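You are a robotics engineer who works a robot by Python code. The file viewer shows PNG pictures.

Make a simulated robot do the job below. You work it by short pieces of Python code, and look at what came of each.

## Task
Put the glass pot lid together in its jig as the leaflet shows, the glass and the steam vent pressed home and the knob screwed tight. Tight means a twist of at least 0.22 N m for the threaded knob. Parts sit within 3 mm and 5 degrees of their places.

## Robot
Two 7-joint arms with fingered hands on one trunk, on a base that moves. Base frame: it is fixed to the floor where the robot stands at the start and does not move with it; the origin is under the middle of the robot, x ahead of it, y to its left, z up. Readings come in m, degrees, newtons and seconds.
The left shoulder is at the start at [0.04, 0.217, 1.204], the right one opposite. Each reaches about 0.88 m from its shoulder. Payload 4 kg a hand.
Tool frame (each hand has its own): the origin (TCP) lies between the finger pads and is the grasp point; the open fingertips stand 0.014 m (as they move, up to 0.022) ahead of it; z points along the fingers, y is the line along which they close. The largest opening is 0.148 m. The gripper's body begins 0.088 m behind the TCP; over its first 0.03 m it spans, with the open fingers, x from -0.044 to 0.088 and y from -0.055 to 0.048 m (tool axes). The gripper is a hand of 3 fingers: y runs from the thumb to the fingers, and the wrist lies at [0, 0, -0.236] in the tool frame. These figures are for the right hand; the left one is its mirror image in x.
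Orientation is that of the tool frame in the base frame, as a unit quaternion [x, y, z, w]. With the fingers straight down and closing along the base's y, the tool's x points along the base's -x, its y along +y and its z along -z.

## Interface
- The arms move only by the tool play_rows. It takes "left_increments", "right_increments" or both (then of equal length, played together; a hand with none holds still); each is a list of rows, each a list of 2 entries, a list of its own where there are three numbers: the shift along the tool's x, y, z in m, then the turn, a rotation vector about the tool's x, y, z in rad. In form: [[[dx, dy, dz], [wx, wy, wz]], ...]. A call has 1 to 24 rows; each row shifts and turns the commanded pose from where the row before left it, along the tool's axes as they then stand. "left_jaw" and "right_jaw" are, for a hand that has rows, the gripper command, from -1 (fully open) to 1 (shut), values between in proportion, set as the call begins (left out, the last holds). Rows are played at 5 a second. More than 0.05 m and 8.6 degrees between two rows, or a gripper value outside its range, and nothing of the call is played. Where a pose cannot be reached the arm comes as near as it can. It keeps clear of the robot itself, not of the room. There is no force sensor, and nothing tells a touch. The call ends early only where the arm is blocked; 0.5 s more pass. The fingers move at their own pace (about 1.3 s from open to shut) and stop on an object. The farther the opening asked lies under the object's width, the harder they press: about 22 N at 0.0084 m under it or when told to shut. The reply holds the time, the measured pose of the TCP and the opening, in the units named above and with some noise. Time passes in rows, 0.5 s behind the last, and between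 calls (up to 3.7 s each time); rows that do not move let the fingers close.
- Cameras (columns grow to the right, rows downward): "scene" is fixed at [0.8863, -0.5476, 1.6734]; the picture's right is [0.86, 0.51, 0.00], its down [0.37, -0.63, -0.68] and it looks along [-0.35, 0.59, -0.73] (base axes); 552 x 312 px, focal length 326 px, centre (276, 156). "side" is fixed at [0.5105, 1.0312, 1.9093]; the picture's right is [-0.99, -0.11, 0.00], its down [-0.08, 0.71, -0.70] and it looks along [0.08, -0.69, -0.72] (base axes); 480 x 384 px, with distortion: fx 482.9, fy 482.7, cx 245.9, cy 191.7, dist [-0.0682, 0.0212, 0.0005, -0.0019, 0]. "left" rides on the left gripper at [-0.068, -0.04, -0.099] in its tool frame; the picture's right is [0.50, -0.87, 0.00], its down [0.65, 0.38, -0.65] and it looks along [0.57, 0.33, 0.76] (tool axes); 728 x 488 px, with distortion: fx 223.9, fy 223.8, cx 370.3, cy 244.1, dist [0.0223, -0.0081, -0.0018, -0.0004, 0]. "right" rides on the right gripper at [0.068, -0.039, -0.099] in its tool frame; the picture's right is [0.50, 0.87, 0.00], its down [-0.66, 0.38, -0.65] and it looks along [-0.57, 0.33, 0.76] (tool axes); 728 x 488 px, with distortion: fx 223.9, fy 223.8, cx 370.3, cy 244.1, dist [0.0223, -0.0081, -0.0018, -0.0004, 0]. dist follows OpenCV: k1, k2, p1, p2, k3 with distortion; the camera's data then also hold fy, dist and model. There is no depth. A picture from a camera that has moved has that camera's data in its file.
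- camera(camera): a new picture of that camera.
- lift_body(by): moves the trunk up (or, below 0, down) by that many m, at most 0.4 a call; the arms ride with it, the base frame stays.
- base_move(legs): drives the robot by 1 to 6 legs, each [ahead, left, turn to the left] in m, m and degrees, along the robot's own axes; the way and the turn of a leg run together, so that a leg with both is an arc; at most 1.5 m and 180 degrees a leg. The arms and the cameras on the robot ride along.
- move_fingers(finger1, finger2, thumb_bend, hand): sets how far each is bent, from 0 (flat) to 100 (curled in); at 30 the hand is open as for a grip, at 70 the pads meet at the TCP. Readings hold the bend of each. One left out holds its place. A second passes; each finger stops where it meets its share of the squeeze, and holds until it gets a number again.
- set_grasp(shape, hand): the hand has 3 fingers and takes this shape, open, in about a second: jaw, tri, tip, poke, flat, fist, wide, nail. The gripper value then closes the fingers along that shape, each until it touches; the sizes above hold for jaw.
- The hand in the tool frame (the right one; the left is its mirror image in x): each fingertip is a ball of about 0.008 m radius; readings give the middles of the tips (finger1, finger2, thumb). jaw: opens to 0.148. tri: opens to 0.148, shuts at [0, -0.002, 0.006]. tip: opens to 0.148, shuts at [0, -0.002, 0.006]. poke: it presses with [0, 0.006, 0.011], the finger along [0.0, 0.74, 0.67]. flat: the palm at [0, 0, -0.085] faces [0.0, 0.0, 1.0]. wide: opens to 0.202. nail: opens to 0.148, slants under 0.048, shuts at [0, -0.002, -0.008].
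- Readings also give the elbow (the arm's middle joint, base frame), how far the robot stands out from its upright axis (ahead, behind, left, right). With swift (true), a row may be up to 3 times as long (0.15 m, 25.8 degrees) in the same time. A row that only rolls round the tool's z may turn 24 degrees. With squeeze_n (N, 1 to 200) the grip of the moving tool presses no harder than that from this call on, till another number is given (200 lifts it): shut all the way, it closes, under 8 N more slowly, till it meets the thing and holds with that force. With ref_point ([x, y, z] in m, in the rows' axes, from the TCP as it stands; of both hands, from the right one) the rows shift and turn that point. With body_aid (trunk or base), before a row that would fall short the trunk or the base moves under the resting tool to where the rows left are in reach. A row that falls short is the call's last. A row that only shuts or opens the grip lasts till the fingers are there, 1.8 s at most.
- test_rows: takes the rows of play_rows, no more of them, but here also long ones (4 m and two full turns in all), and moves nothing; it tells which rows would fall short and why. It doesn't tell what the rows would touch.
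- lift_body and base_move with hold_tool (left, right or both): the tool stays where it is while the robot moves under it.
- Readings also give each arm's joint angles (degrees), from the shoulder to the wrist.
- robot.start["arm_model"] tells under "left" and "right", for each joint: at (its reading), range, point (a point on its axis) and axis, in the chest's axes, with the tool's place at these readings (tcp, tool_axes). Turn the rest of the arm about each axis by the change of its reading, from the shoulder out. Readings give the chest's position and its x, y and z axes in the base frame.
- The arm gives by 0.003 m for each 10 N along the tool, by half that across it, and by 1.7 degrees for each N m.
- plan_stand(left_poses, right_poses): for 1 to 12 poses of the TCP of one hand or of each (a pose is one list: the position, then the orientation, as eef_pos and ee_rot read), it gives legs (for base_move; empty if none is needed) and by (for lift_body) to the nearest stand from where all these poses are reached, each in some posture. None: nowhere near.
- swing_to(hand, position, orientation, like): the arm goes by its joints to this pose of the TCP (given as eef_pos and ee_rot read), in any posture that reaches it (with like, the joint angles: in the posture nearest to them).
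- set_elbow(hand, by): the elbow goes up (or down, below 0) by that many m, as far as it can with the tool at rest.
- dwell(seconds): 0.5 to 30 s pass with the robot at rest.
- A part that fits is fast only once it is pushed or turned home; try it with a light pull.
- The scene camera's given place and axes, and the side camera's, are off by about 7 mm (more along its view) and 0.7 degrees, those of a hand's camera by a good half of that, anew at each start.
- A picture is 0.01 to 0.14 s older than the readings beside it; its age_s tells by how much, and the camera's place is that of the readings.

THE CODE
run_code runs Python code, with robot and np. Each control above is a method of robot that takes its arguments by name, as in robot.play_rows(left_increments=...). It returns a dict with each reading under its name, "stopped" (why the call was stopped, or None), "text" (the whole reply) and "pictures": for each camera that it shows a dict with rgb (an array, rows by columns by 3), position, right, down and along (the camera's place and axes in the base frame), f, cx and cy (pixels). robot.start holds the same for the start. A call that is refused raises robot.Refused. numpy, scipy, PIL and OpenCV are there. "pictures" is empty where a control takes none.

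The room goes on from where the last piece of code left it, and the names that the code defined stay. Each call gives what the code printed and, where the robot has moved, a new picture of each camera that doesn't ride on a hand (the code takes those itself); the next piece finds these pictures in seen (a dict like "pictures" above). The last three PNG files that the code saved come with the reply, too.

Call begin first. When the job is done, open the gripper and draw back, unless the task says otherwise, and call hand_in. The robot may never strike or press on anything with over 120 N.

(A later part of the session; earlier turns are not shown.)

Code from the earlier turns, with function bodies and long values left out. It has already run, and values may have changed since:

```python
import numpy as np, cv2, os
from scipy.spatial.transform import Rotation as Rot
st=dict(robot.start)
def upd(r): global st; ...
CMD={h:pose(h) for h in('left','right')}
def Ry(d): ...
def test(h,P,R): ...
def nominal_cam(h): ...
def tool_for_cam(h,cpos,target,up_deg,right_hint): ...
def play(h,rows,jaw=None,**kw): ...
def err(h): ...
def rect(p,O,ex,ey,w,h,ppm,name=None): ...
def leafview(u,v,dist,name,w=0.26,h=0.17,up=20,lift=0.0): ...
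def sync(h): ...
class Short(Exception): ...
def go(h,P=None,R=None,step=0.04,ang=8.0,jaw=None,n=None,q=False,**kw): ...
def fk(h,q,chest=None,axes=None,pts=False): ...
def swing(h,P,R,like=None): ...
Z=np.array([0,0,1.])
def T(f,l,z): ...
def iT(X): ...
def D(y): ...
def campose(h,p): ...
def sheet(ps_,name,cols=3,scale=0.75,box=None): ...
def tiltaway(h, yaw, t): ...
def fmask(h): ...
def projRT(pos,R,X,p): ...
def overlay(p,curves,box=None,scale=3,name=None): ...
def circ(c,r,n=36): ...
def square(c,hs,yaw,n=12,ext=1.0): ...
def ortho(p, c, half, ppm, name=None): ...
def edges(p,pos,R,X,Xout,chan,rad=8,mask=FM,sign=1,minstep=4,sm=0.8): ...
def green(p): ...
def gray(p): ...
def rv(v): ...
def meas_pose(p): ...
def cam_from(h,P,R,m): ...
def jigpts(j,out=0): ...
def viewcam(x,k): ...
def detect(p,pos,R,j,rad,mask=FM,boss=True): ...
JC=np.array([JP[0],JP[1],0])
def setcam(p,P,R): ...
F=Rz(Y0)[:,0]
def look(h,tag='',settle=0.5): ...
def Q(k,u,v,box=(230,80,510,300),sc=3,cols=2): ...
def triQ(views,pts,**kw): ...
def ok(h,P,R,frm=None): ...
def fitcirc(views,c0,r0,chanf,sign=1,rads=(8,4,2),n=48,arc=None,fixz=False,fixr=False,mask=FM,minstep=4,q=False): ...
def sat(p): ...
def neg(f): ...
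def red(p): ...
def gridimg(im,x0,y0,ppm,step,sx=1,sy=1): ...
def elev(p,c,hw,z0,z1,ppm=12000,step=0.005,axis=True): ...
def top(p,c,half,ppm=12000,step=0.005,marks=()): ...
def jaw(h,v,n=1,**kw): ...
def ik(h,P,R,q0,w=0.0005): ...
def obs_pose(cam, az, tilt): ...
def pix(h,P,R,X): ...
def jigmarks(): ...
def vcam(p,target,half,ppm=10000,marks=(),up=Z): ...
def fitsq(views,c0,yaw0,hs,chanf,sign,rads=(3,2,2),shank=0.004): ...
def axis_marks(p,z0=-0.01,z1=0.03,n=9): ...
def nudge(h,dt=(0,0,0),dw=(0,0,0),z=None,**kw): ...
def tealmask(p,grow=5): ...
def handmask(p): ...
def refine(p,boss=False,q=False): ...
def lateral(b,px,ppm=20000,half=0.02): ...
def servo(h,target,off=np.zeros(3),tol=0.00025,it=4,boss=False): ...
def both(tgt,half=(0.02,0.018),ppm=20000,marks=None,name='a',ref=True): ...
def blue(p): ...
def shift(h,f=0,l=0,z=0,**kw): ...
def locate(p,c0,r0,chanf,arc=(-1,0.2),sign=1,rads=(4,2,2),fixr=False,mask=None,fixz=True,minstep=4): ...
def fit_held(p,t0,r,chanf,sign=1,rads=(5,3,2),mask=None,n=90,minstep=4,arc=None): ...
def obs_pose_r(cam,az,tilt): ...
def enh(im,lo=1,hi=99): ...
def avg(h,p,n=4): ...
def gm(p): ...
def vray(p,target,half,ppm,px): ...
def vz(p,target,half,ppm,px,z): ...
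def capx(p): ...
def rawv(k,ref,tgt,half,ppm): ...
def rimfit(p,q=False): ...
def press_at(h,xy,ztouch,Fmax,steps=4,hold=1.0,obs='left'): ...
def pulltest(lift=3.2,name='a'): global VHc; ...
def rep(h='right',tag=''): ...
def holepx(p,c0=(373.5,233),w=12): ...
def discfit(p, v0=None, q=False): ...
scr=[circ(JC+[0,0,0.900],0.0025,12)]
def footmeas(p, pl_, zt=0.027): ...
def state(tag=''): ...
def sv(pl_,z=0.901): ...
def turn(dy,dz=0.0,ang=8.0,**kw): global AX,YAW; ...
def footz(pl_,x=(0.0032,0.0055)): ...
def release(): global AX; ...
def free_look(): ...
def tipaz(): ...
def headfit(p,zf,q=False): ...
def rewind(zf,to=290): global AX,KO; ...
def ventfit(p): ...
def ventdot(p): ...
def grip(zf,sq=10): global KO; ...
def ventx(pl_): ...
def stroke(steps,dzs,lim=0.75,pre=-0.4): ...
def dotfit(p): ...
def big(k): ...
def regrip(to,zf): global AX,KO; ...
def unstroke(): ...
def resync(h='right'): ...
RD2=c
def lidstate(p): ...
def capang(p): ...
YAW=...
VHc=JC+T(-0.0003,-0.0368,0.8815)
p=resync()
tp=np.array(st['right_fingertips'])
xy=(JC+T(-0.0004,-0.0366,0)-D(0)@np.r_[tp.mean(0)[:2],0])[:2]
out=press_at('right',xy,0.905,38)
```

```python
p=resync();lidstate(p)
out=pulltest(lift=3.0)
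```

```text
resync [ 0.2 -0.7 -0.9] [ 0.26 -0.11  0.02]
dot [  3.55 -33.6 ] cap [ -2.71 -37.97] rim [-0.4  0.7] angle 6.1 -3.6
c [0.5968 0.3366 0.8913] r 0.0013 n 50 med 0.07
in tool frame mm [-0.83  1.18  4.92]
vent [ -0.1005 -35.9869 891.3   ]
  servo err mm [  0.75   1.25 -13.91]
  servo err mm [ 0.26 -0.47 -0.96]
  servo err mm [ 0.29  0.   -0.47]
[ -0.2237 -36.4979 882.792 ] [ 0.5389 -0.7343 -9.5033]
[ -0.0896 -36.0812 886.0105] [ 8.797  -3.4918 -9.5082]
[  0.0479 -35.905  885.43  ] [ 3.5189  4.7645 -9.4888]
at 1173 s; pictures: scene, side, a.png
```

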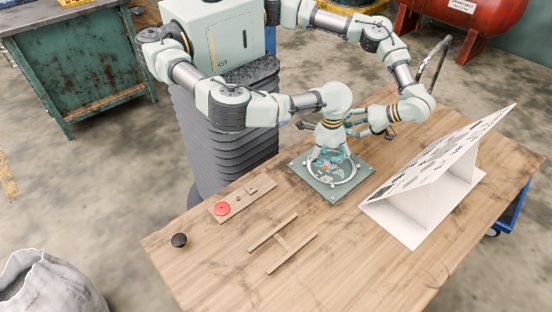

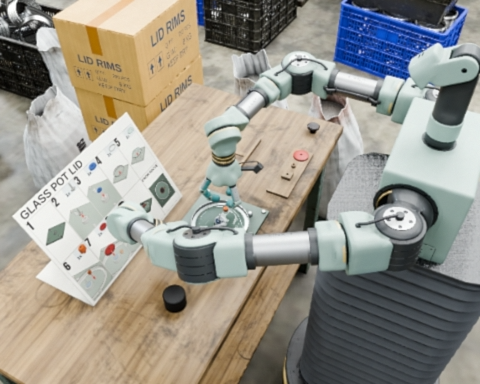

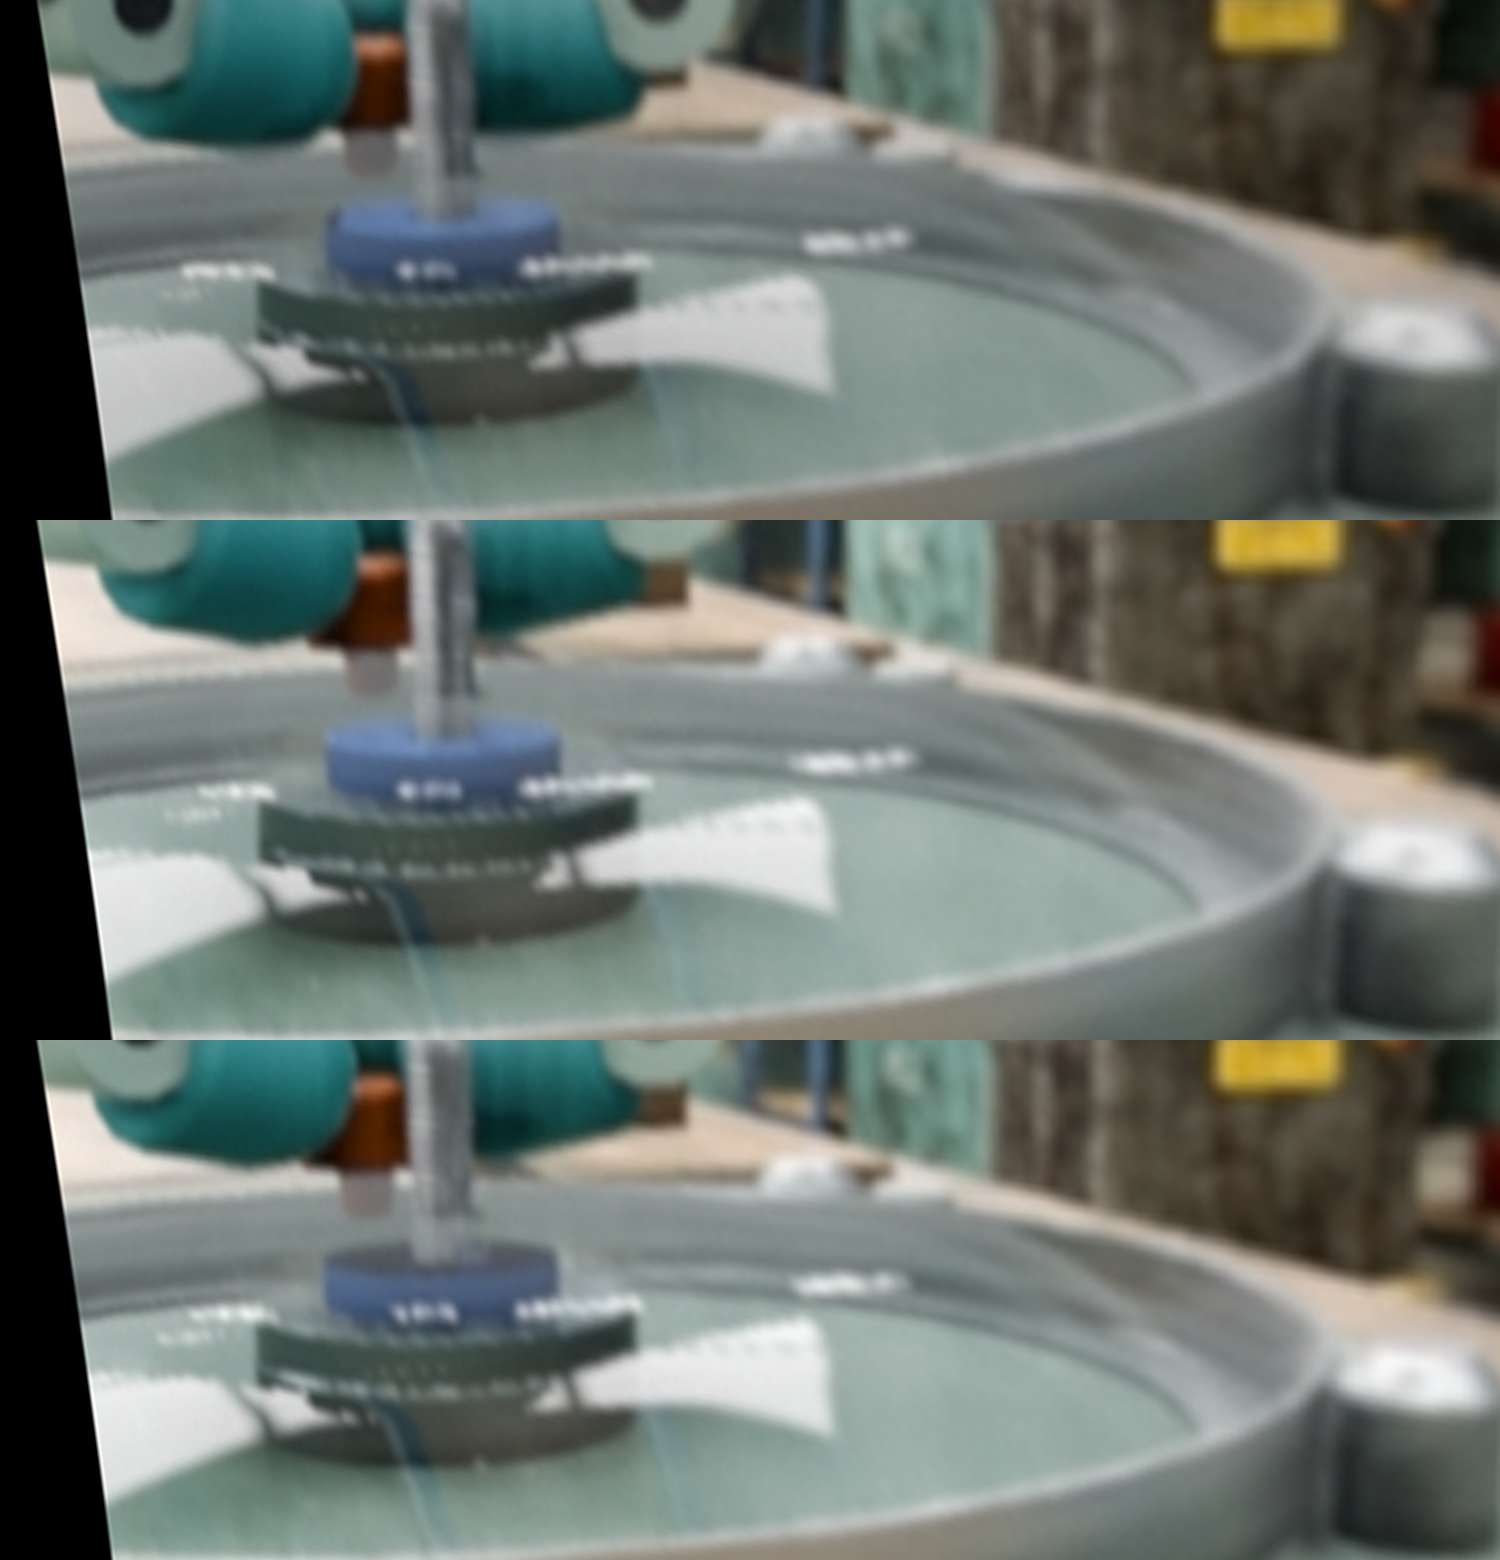

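```python
jaw('right',0.3,n=1);jaw('right',0.66,n=3,squeeze_n=200)
p=resync()
go('right',[VHc[0],VHc[1],0.897],D(0),step=0.008,q=True)
p=look('right');refine(p,q=True)
c,t=locate(p,np.r_[VHc[:2],0.8913],0.0013,neg(gray),arc=(-1,1),rads=(4,2));print('vent',iT(c-JC)*1000)
p=servo('right',[c[0],c[1],0.8822],tol=0.0003,it=4)
jaw('right',1,squeeze_n=6);upd(robot.dwell(seconds=1))
out=[]
for dz in(0,1.5,1.3):
    if dz: shift('right',0,0,dz,step=0.0008)
    pa=look('right');refine(pa,q=True);print(iT(pa['P']-JC)*1000,st['right_opening']);out.append((pa,look('left',settle=0)))
sheet([rawv(k[1],out[0][1],JC+Z*0.878-0.02*F,(0.06,0.02),13000) for k in out],'a',1,1)
```

```text
resync [-0.4  0.3  0.2] [ 0.16 -0.15  0.04]
c [0.5974 0.3366 0.8913] r 0.0013 n 50 med 0.02
in tool frame mm [-1.04  0.85  4.76]
vent [  0.433  -36.0468 891.3   ]
  servo err mm [  0.99   0.95 -13.94]
  servo err mm [-0.21 -0.31 -1.18]
  servo err mm [-0.18  0.21  0.21]
[  0.5488 -36.2499 882.0738] 0.0104
[  0.6254 -36.7429 883.2248] 0.0104
[  0.4912 -36.4468 884.6477] 0.0103
at 1186 s; pictures: scene, side, a.png
```

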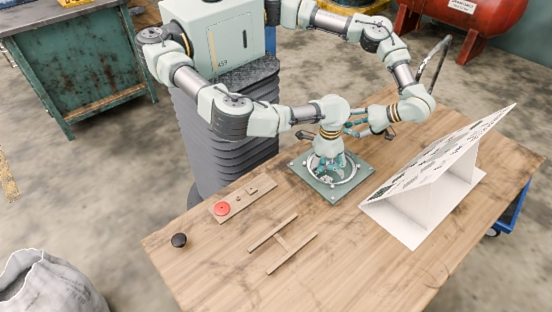

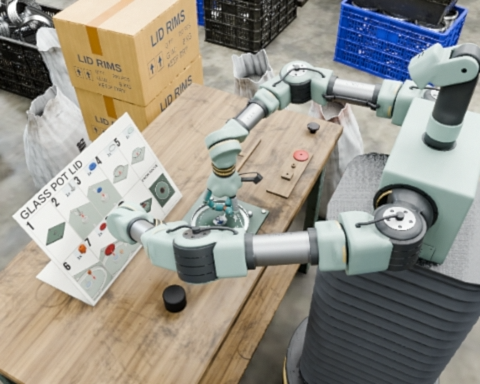

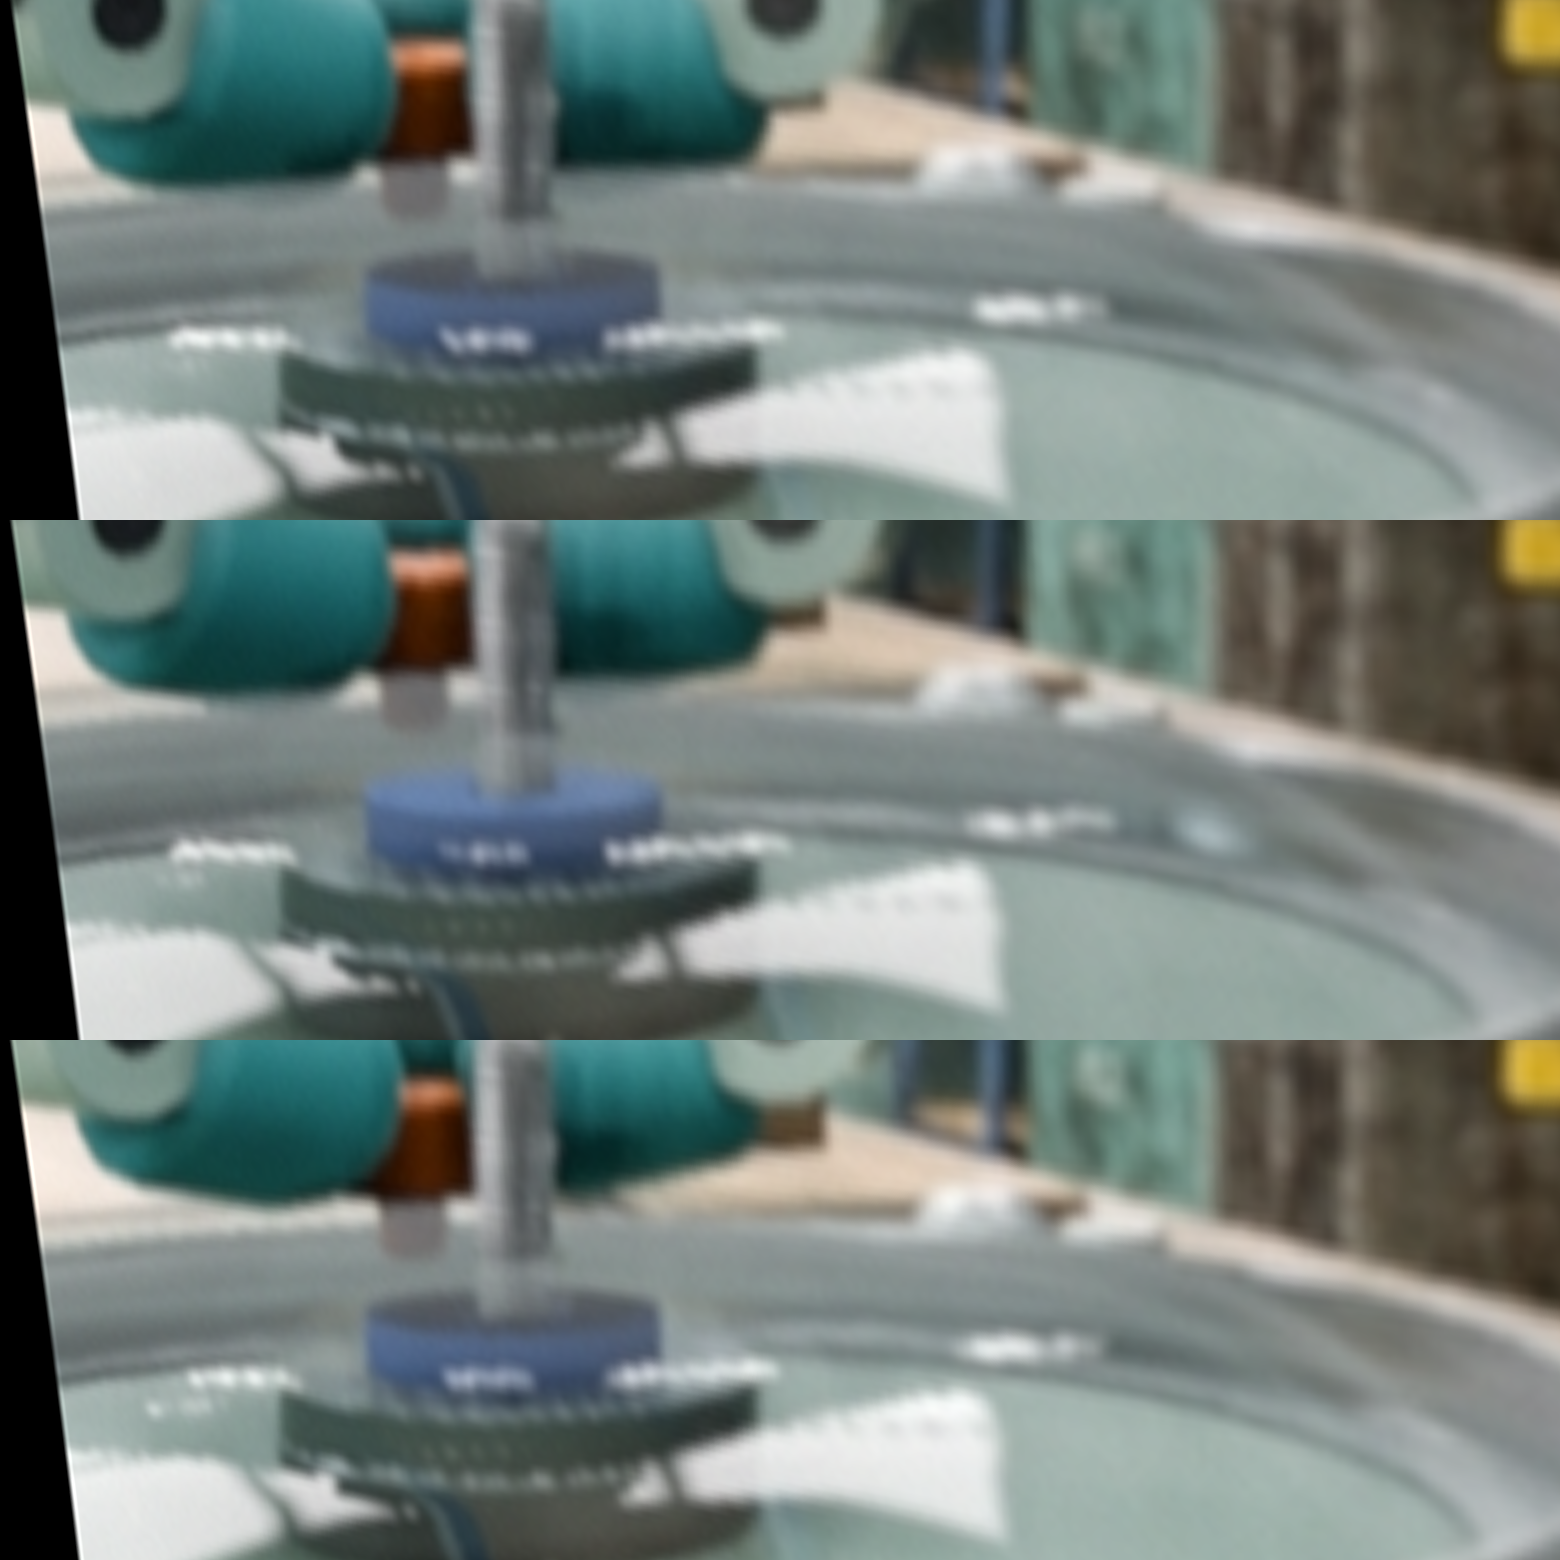

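```python
jaw('right',0.62,n=2);upd(robot.dwell(seconds=0.5))
nudge('right',z=0.95,step=0.006,q=True)
go('right',[JC[0],JC[1],0.95],D(80),q=True)
jaw('right',0.0,n=2,squeeze_n=200);jaw('right',0.16,n=4)
p=resync();lidstate(p);pl_=look('left',settle=0);VREF=pl_;avg('left',VREF,3)
go('right',[RD2[0],RD2[1],0.95],step=0.04,q=True)
go('right',[RD2[0],RD2[1],0.885],step=0.015,q=True)
p=rep(tag='a')
c,t=locate(p,[RD2[0],RD2[1],0.8658],0.025,red,arc=(-1,0.3),sign=1,rads=(6,3,2),mask=tealmask(p),fixr=True,fixz=False)
b=p['P']-CMD['right'][0];print(iT(b)*1000)
X0=(c-b)[:2];zb=b[2]
go('right',[*X0,0.8715-zb],step=0.006,q=True);jaw('right',0.22,n=4,squeeze_n=5);p2=rep(tag='b')
c,t=locate(p2,[RD2[0],RD2[1],0.8658],0.025,red,arc=(-1,0.3),sign=1,rads=(6,3,2),mask=tealmask(p2),fixr=True,fixz=False)
sheet([vcam(VREF,JC+Z*0.885,(0.035,0.03),12600),overlay(p2,[],box=(250,130,495,340),scale=3.6)],'a',2,1)
```

```text
resync [ 0.7  0.5 -0.7] [ 0.53 -0.09 -0.2 ]
dot [  1.1 -36.2] cap [  1.38 -36.58] rim [0.21 0.64] angle 1.4 1.8
frame diff 13.963780925358794
a z 0.8833 cmd 0.885 open 0.0621 r [38.7 38.7 38.7] tz [-0.1  1.3  0.4] ball z [0.8832 0.8823 0.8829] t 1201.5
c [0.5005 0.0049 0.8657] r 0.025 n 30 med 0.05
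in tool frame mm [ 0.78 -0.24 17.59]
[ 0.2099 -0.4194 -1.6647]
b z 0.8714 cmd 0.8732 open 0.0573 r [37.8 36.6 36.3] tz [-3.1 -2.4 -2.6] ball z [0.8743 0.874  0.8739] t 1204.4
c [0.5005 0.0043 0.8663] r 0.025 n 30 med 0.07
in tool frame mm [0.86 0.05 5.07]
at 1204 s; pictures: scene, side, a.png
```

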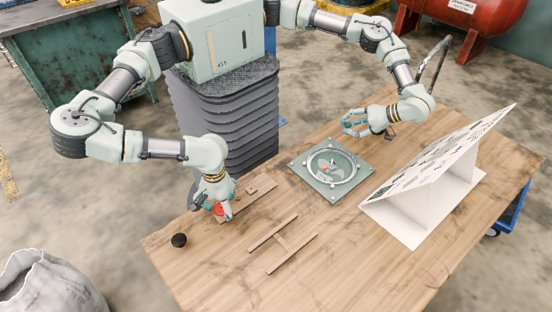

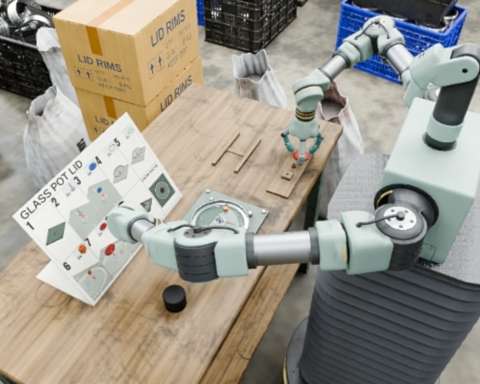

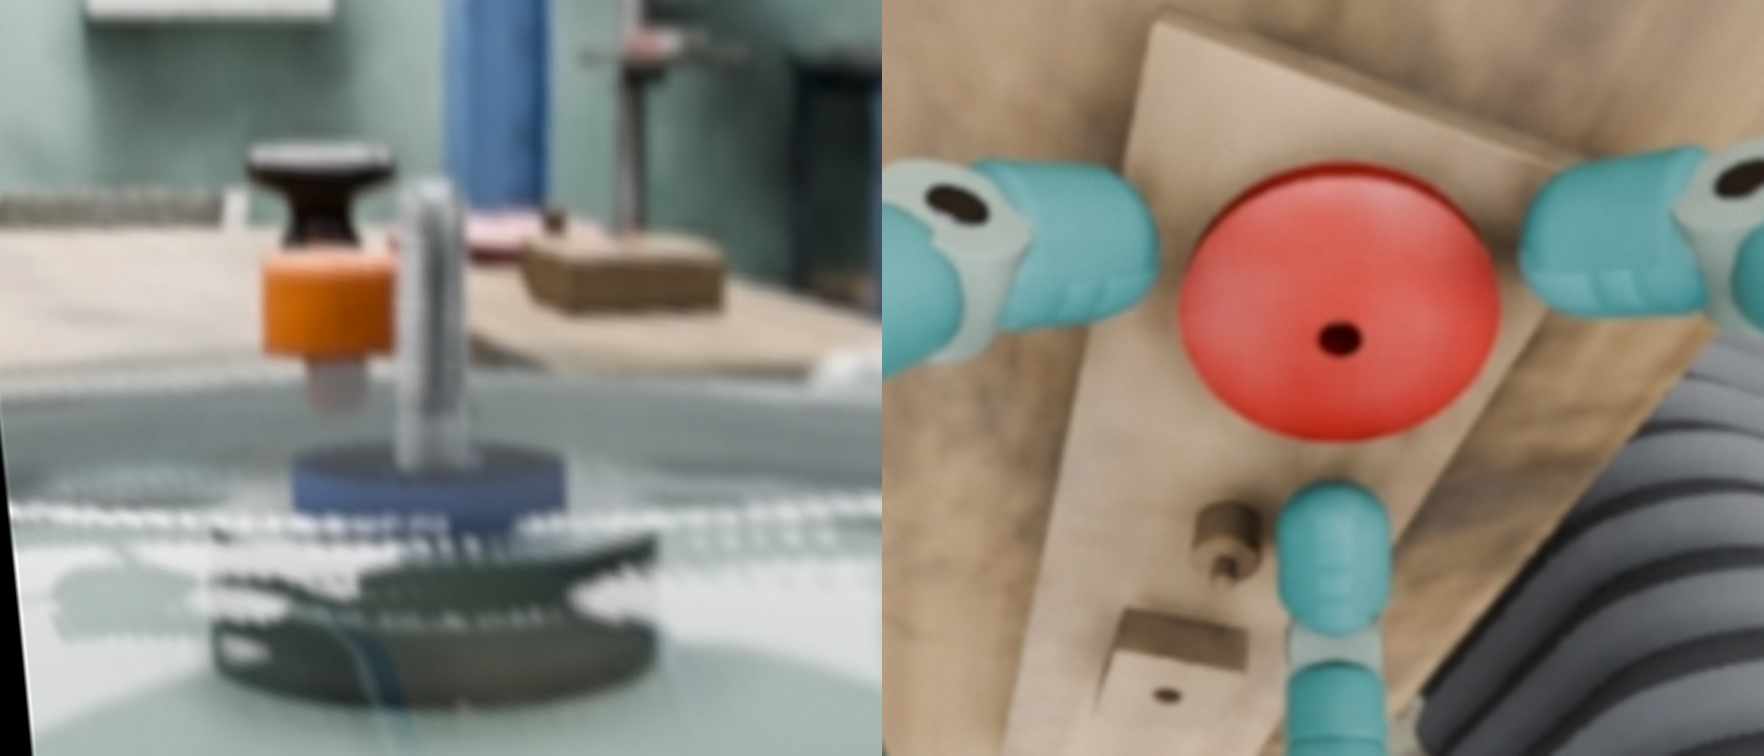

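```python
X0=X0+(D(80)@np.array([0.0006,0,0]))[:2]
go('right',[*X0,0.8670-zb],step=0.003,q=True);p1=rep(tag='a')
go('right',[*X0,0.8632-zb],n=4,jaw=0.28,q=True);p2=rep(tag='b')
go('right',[*X0,0.8608-zb],n=3,jaw=1.0,squeeze_n=5,q=True);upd(robot.dwell(seconds=0.7));p3=rep(tag='c')
go('right',[*X0,0.870-zb],step=0.003,q=True);p4=rep(tag='d');upd(robot.dwell(seconds=4));p5=rep(tag='e')
print([holepx(q).round(2) for q in (p3,p4,p5)]);v,cur=discfit(p5)
sheet([overlay(q,[],box=(250,130,500,340),scale=3.6) for q in (p3,p5)],'a',2,1)
```

```text
a z 0.8674 cmd 0.8687 open 0.0573 r [37.8 36.6 36.3] tz [-3.1 -2.4 -2.6] ball z [0.8703 0.8701 0.8699] t 1205.7
b z 0.8642 cmd 0.8649 open 0.052 r [35.  34.3 34.9] tz [-4.8 -4.8 -5.2] ball z [0.8689 0.8693 0.8693] t 1207.2
c z 0.8641 cmd 0.8625 open 0.0454 r [28.3 28.4 31.3] tz [-8.5 -8.8 -7.8] ball z [0.8725 0.8731 0.8718] t 1209.8
d z 0.8697 cmd 0.8717 open 0.0444 r [27.9 28.2 31.3] tz [-8.3 -8.8 -7.8] ball z [0.8779 0.8788 0.8775] t 1211.5
e z 0.8696 cmd 0.8717 open 0.0444 r [27.9 26.8 31.3] tz [-7.4 -8.4 -7.8] ball z [0.8769 0.8783 0.8774] t 1216.0
[array([374.48, 233.93]), array([373.2 , 233.28]), array([373.12, 232.8 ])]
centre [-0.88 -1.34 -2.59] tilt [0.7 1. ] [31, 22, 63] med 0.09 hole bottom-jig [ -95.1  -367.25  867.24] top [ -95.16 -367.17  875.24]
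at 1216 s; pictures: scene, side, a.png
```

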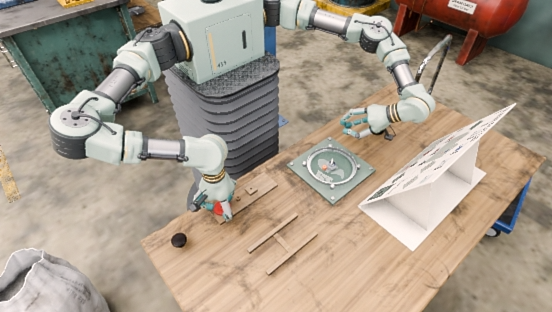

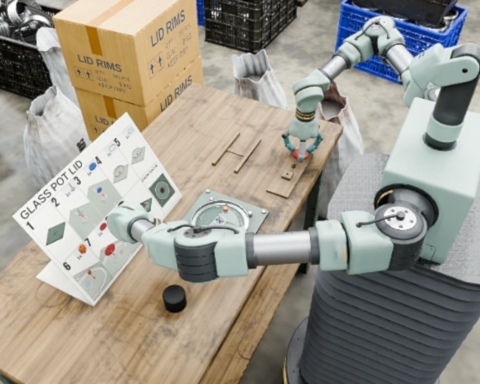

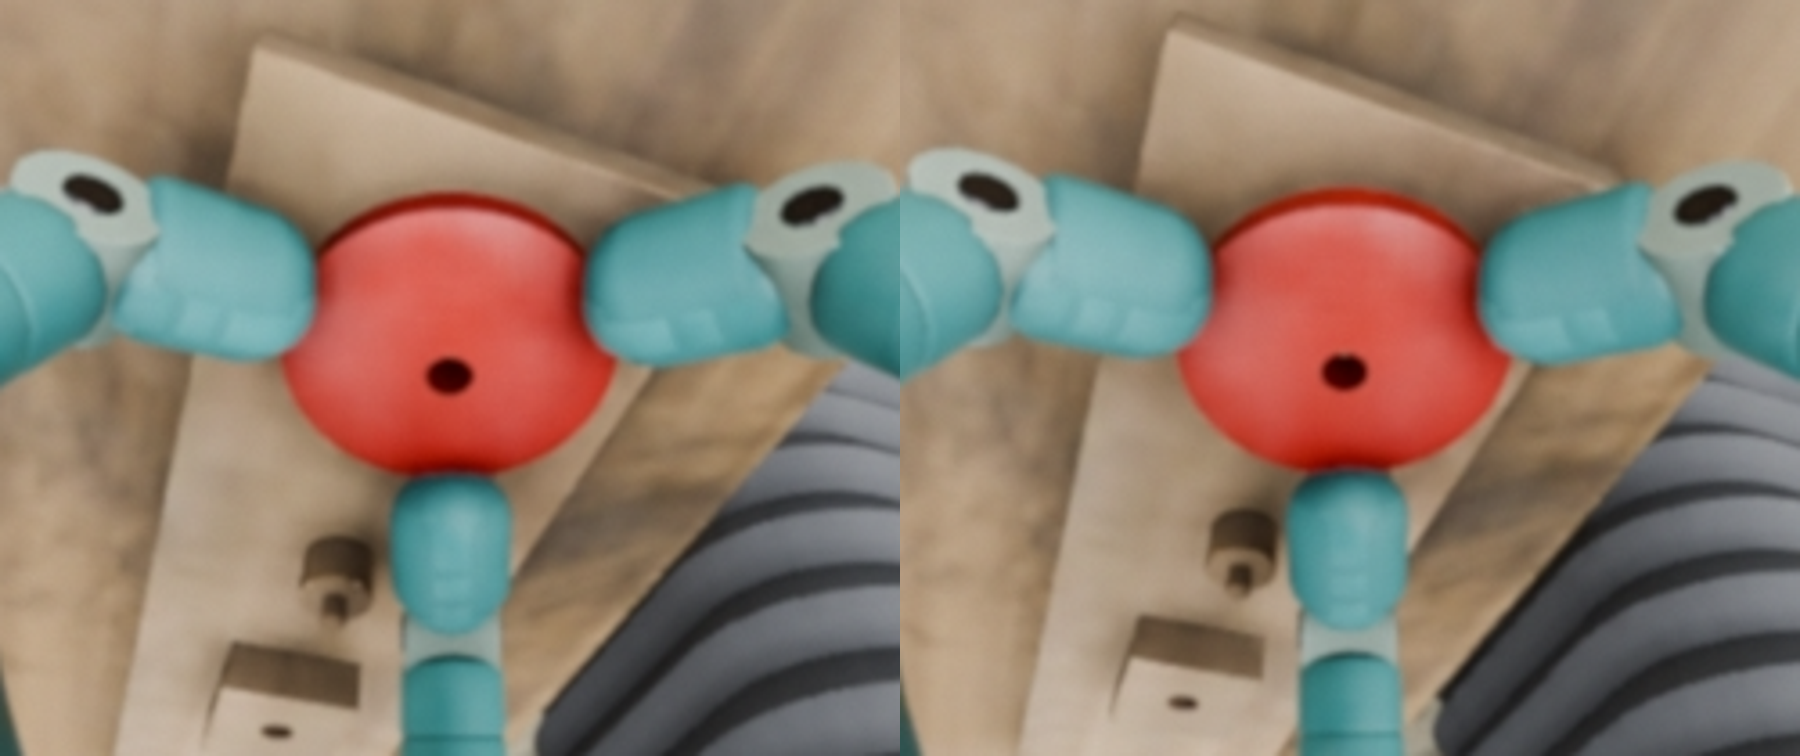

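```python
upd(robot.dwell(seconds=5));p6=rep(tag='f');h=holepx(p6);print(h)
assert abs(h[1]-holepx(p5)[1])<0.25
go('right',[*X0,0.92],step=0.008,q=True)
go('right',[JC[0],JC[1],0.92],step=0.02,q=True)
p=resync();print(holepx(p));v,cur=discfit(p)
Rt=rv([v[3],v[4],0]);off=v[:3]+Rt@np.array([0,0,0.005])
Rn=D(80)@rv([v[3]*0.7,v[4]*0.7,0]).T
tgt=JC+[0,0,0.9032]
go('right',tgt+[0,0,0.003]-Rn@off,Rn,step=0.004,q=True)
for i in range(4):
    p=look('right');refine(p,q=True);v,cur=discfit(p,v)
    Rt=rv([v[3],v[4],0]);off=v[:3]+Rt@np.array([0,0,0.005])
    e=tgt-(p['P']+p['R']@off)
    print('world tilt',np.degrees(iT((p['R']@Rt)[:,2])[:2]).round(1))
    if i==3 or (np.abs(e[:2]).max()<0.00025 and abs(e[2])<0.0007): break
    go('right',CMD['right'][0]+e*0.9,q=True)
pl_=look('left',settle=0)
tg=JC+[0,0,0.9]
sheet([vcam(pl_,tg,(0.035,0.025),13000,cur+scr),vcam(p,tg,(0.035,0.025),13000,cur+scr)],'a',2,1)
```

```text
f z 0.8696 cmd 0.8717 open 0.0445 r [27.9 28.6 31.3] tz [-7.4 -8.5 -7.8] ball z [0.8769 0.8784 0.8774] t 1221.5
[372.7905 232.786 ]
resync [ 1.5  0.6 -0.9] [ 0.37 -0.09 -0.2 ]
[372.4786 232.5487]
centre [-1.18 -1.6  -2.51] tilt [0.  1.1] [29, 10, 63] med 0.07 hole bottom-jig [  3.32   1.37 916.6 ] top [  3.34   1.48 924.6 ]
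centre [ 0.32 -2.42 -4.01] tilt [0.3 1.3] [28, 13, 63] med 0.17 hole bottom-jig [ -0.    -1.91 908.28] top [ -0.04  -1.82 916.28]
world tilt [ 0.3 -0.6]
centre [ 0.1  -2.35 -3.8 ] tilt [0.4 0.8] [28, 11, 63] med 0.13 hole bottom-jig [  0.56   0.05 903.53] top [  0.5    0.05 911.53]
world tilt [ 0.5 -0. ]
centre [-0.05 -2.26 -3.65] tilt [0.5 0.7] [28, 12, 63] med 0.12 hole bottom-jig [ -0.13   0.47 902.81] top [ -0.21   0.48 910.81]
world tilt [ 0.5 -0. ]
centre [ 0.05 -2.32 -3.78] tilt [0.5 0.6] [28, 13, 63] med 0.12 hole bottom-jig [ -0.07  -0.04 903.48] top [ -0.14  -0.05 911.48]
world tilt [0.5 0.1]
at 1233 s; pictures: scene, side, a.png
```

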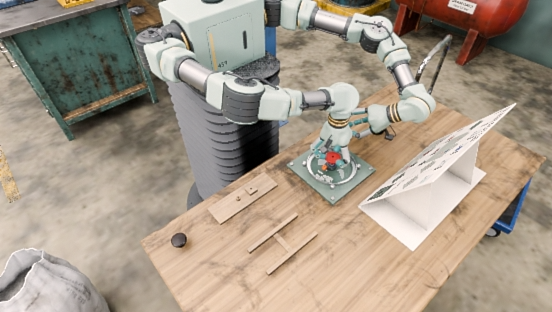

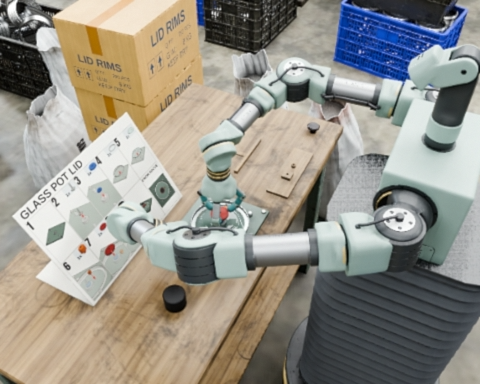

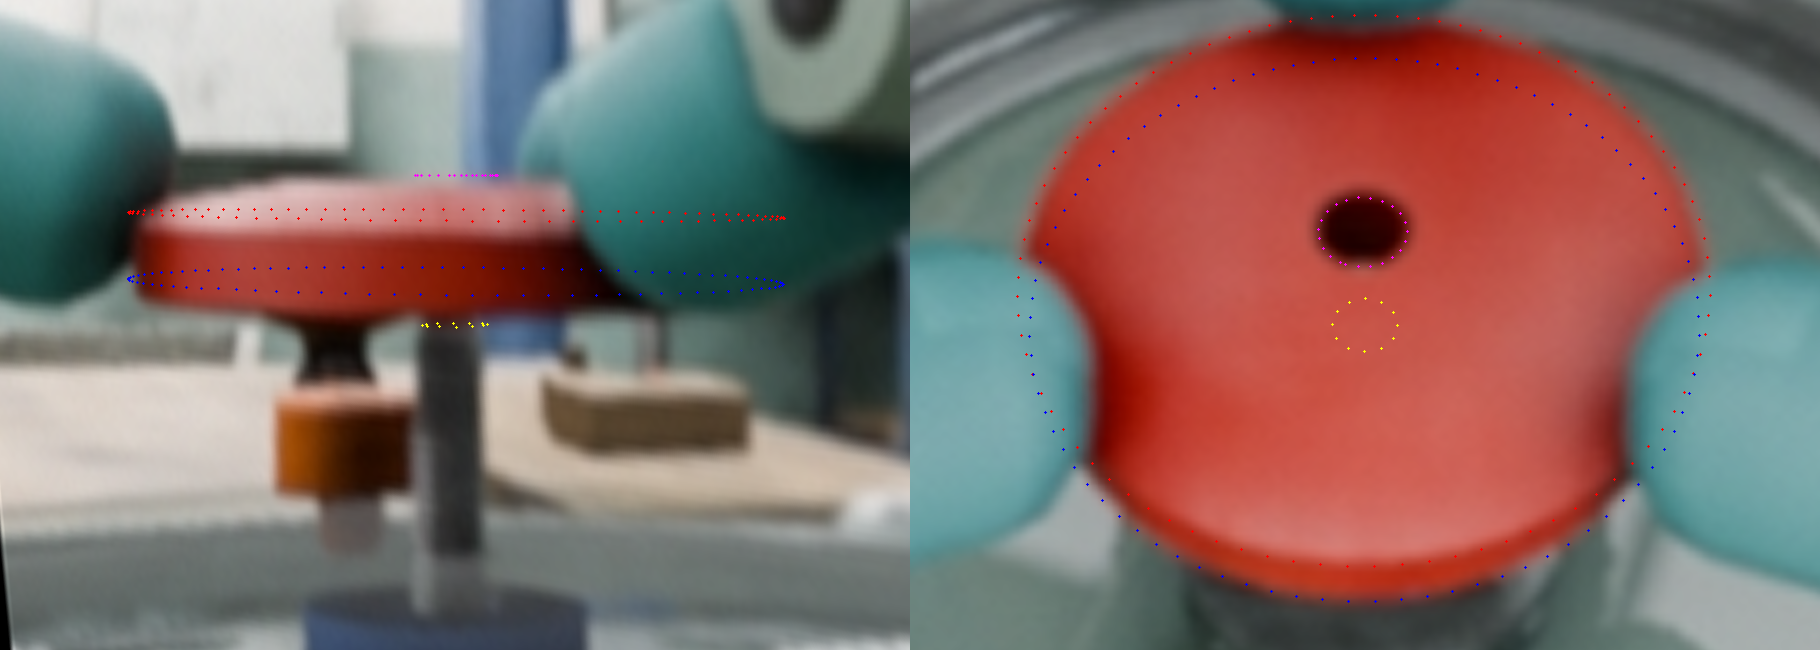

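```python
ims=[top(k[0],JC+Z*0.900,0.008,ppm=35000,step=0.002) for k in out]
sheet(ims,'a',3,1)
```

```text
at 1233 s; pictures: a.png
```

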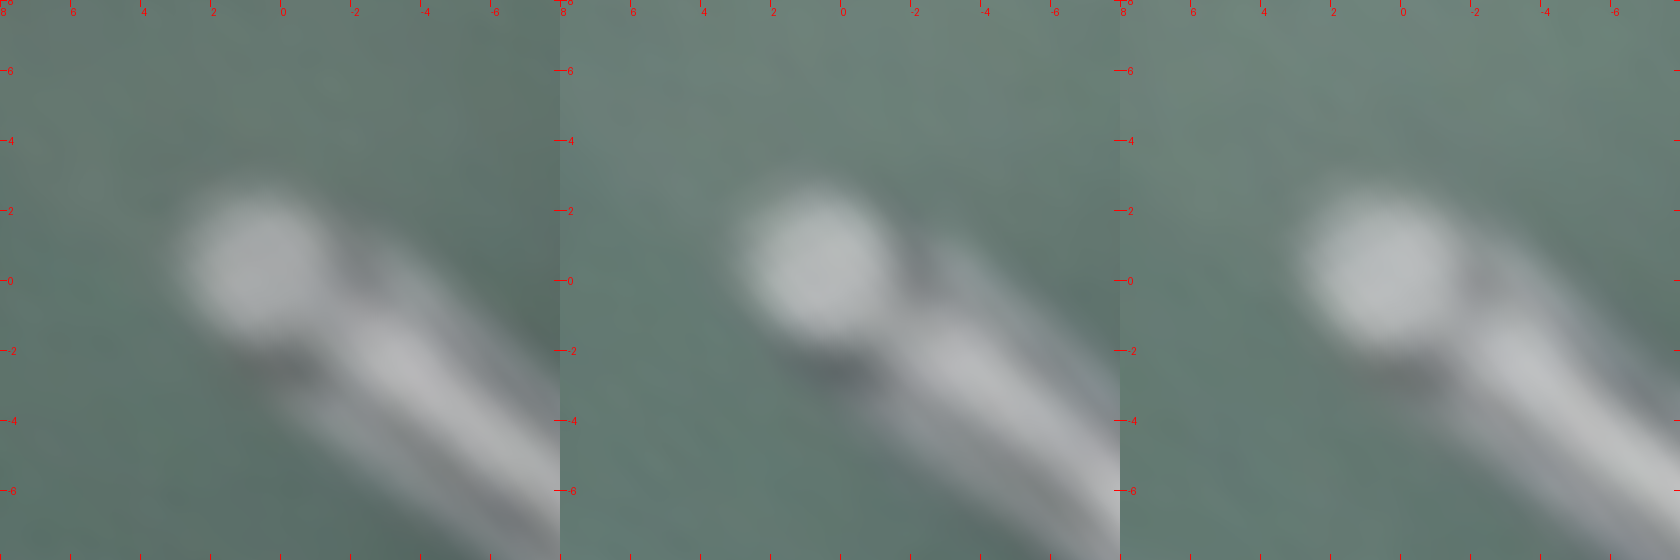

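```python
ims=[];tg=JC+[0,0,0.896]
shift('right',f=0.75,l=0.25,z=-0.5,n=2)
for i,dz in enumerate((0,-2,-2,-3,-3)):
    if dz: shift('right',z=dz,n=3)
    p=look('right');refine(p,q=True);v,cur=discfit(p,v);gv=(p['P'][2]-CMD['right'][0][2])*1000;print('tcp z',p['P'][2].round(4),'give',gv.round(1),holepx(p).round(1))
    pl_=look('left',settle=0)
    if i!=1: ims+=[vcam(pl_,tg,(0.035,0.016),13000),vcam(p,tg+[0,0,0.006],(0.035,0.016),13000)]
    if gv>1.8: print('contact?');break
sheet(ims,'a',2,1)
```

```text
centre [-0.01 -2.28 -3.62] tilt [0.2 0.9] [27, 12, 63] med 0.11 hole bottom-jig [  0.63   0.43 902.78] top [  0.6    0.46 910.78]
tcp z 0.9042 give 0.5 [372.6 232.6]
centre [-0.01 -2.27 -3.64] tilt [0.5 0.5] [29, 13, 63] med 0.13 hole bottom-jig [  0.43  -0.04 901.32] top [  0.33  -0.07 909.32]
tcp z 0.9027 give 1.0 [372.6 232.6]
centre [ 0.12 -2.42 -3.76] tilt [0.4 0.7] [26, 12, 63] med 0.13 hole bottom-jig [  0.33   0.27 899.21] top [  0.27   0.27 907.21]
tcp z 0.9005 give 0.8 [372.4 232.4]
centre [-0.4  -2.02 -3.11] tilt [0.  0.7] [26, 10, 63] med 0.11 hole bottom-jig [  0.54   0.4  895.15] top [  0.53   0.4  903.15]
tcp z 0.897 give 0.4 [372.3 232.8]
centre [ 0.42 -2.44 -4.72] tilt [-0.3  2.3] [16, 9, 63] med 0.14 hole bottom-jig [  0.3   -0.61 894.04] top [  0.36  -0.41 902.04]
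tcp z 0.8943 give 0.7 [372.3 233.6]
at 1240 s; pictures: scene, side, a.png
```

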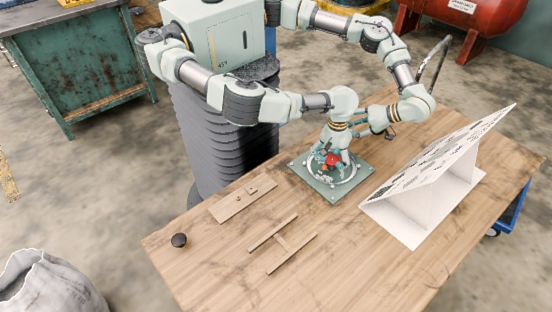

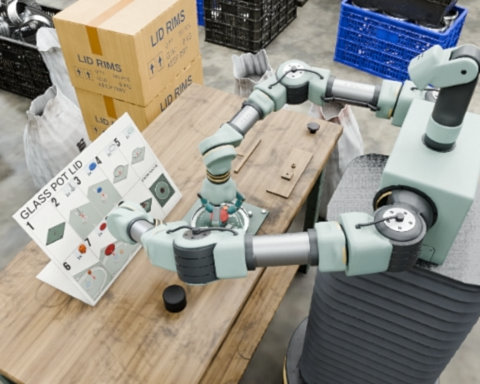

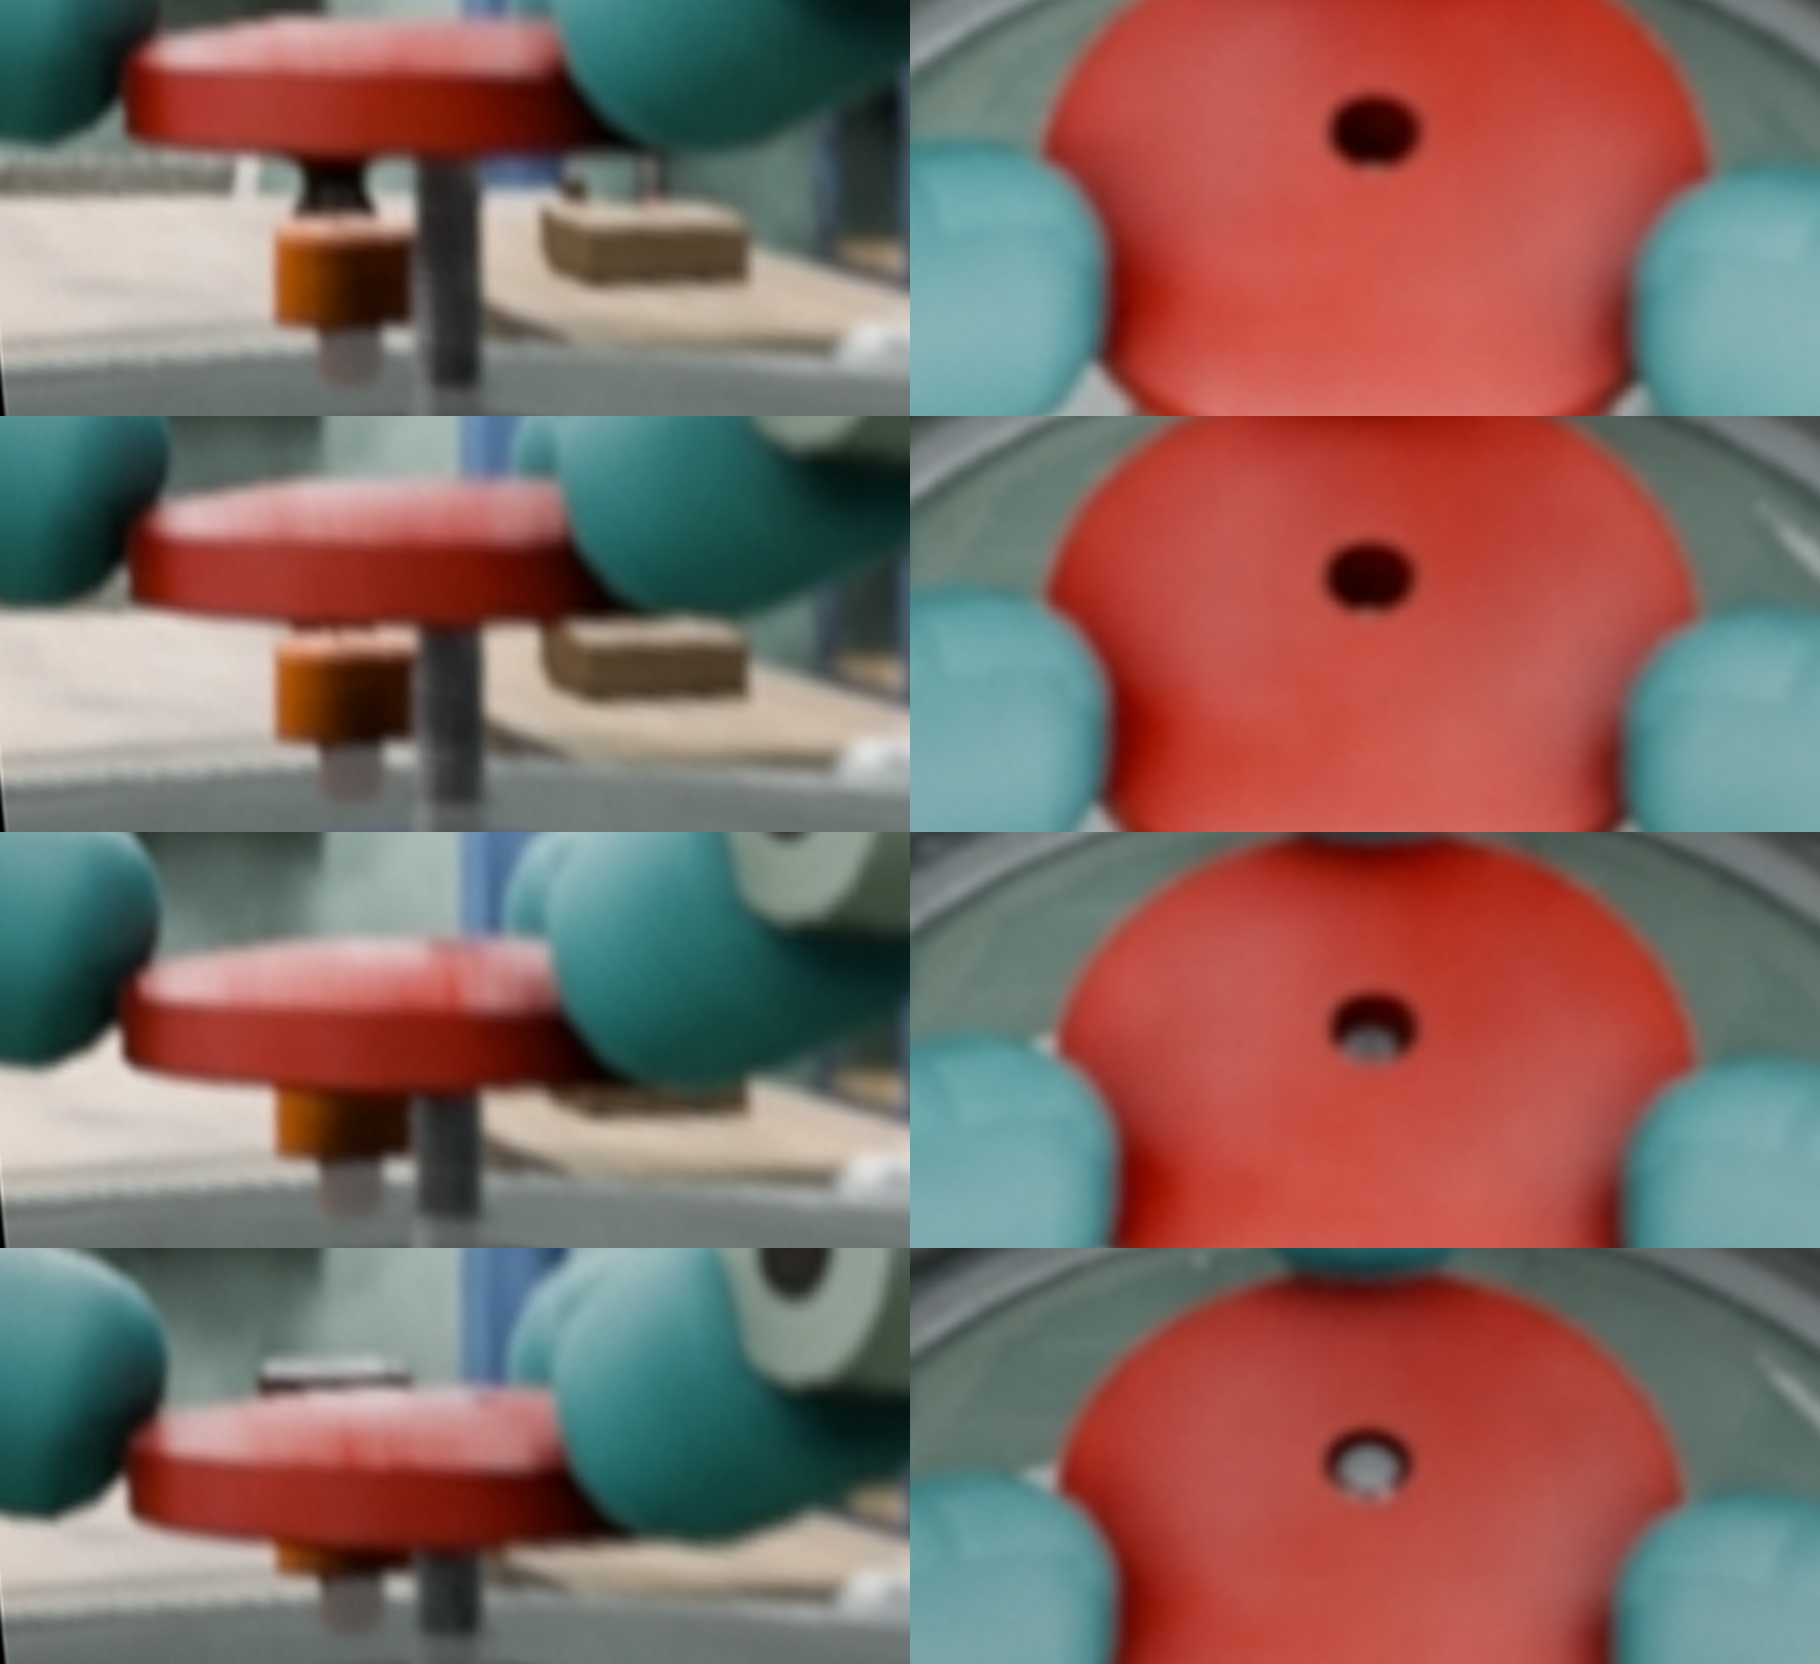

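```python
shift('right',z=-9.3,step=0.0012)
p=look('right');refine(p,q=True);print('tcp z',p['P'][2].round(4),'cmd',CMD['right'][0][2].round(4))
shift('right',z=2.0,n=4,jaw=0.26);shift('right',z=6.0,n=4,jaw=0.18)
go('right',CMD['right'][0]*[1,1,0]+Z*0.93,step=0.008,q=True)
go('right',None,D(80),q=True)
p=resync();lidstate(p);v,cur=discfit(p,np.r_[p['R'].T@(JC+Z*0.8875-p['P']),0,0]);pl_=look('left',settle=0)
tg=JC+[0,0,0.889]
sheet([vcam(pl_,tg,(0.045,0.03),10000),vcam(p,tg,(0.045,0.03),10000)],'a',2,1)
sheet([top(p,JC+Z*0.8998,0.008,ppm=35000,step=0.002)],'b',1,1)
```

```text
tcp z 0.8852 cmd 0.8844
resync [ 0.1  0.2 -0. ] [ 0.21  0.07 -0.21]
dot [  1.  -35.9] cap [  1.29 -36.18] rim [0.18 0.6 ] angle 1.3 1.7
centre [-0.12 -0.79 42.68] tilt [ 1.7 -1.7] [48, 9, 21] med 0.14 hole bottom-jig [ -0.44   1.16 882.3 ] top [ -0.7    0.95 890.29]
at 1249 s; pictures: scene, side, a.png, b.png
```

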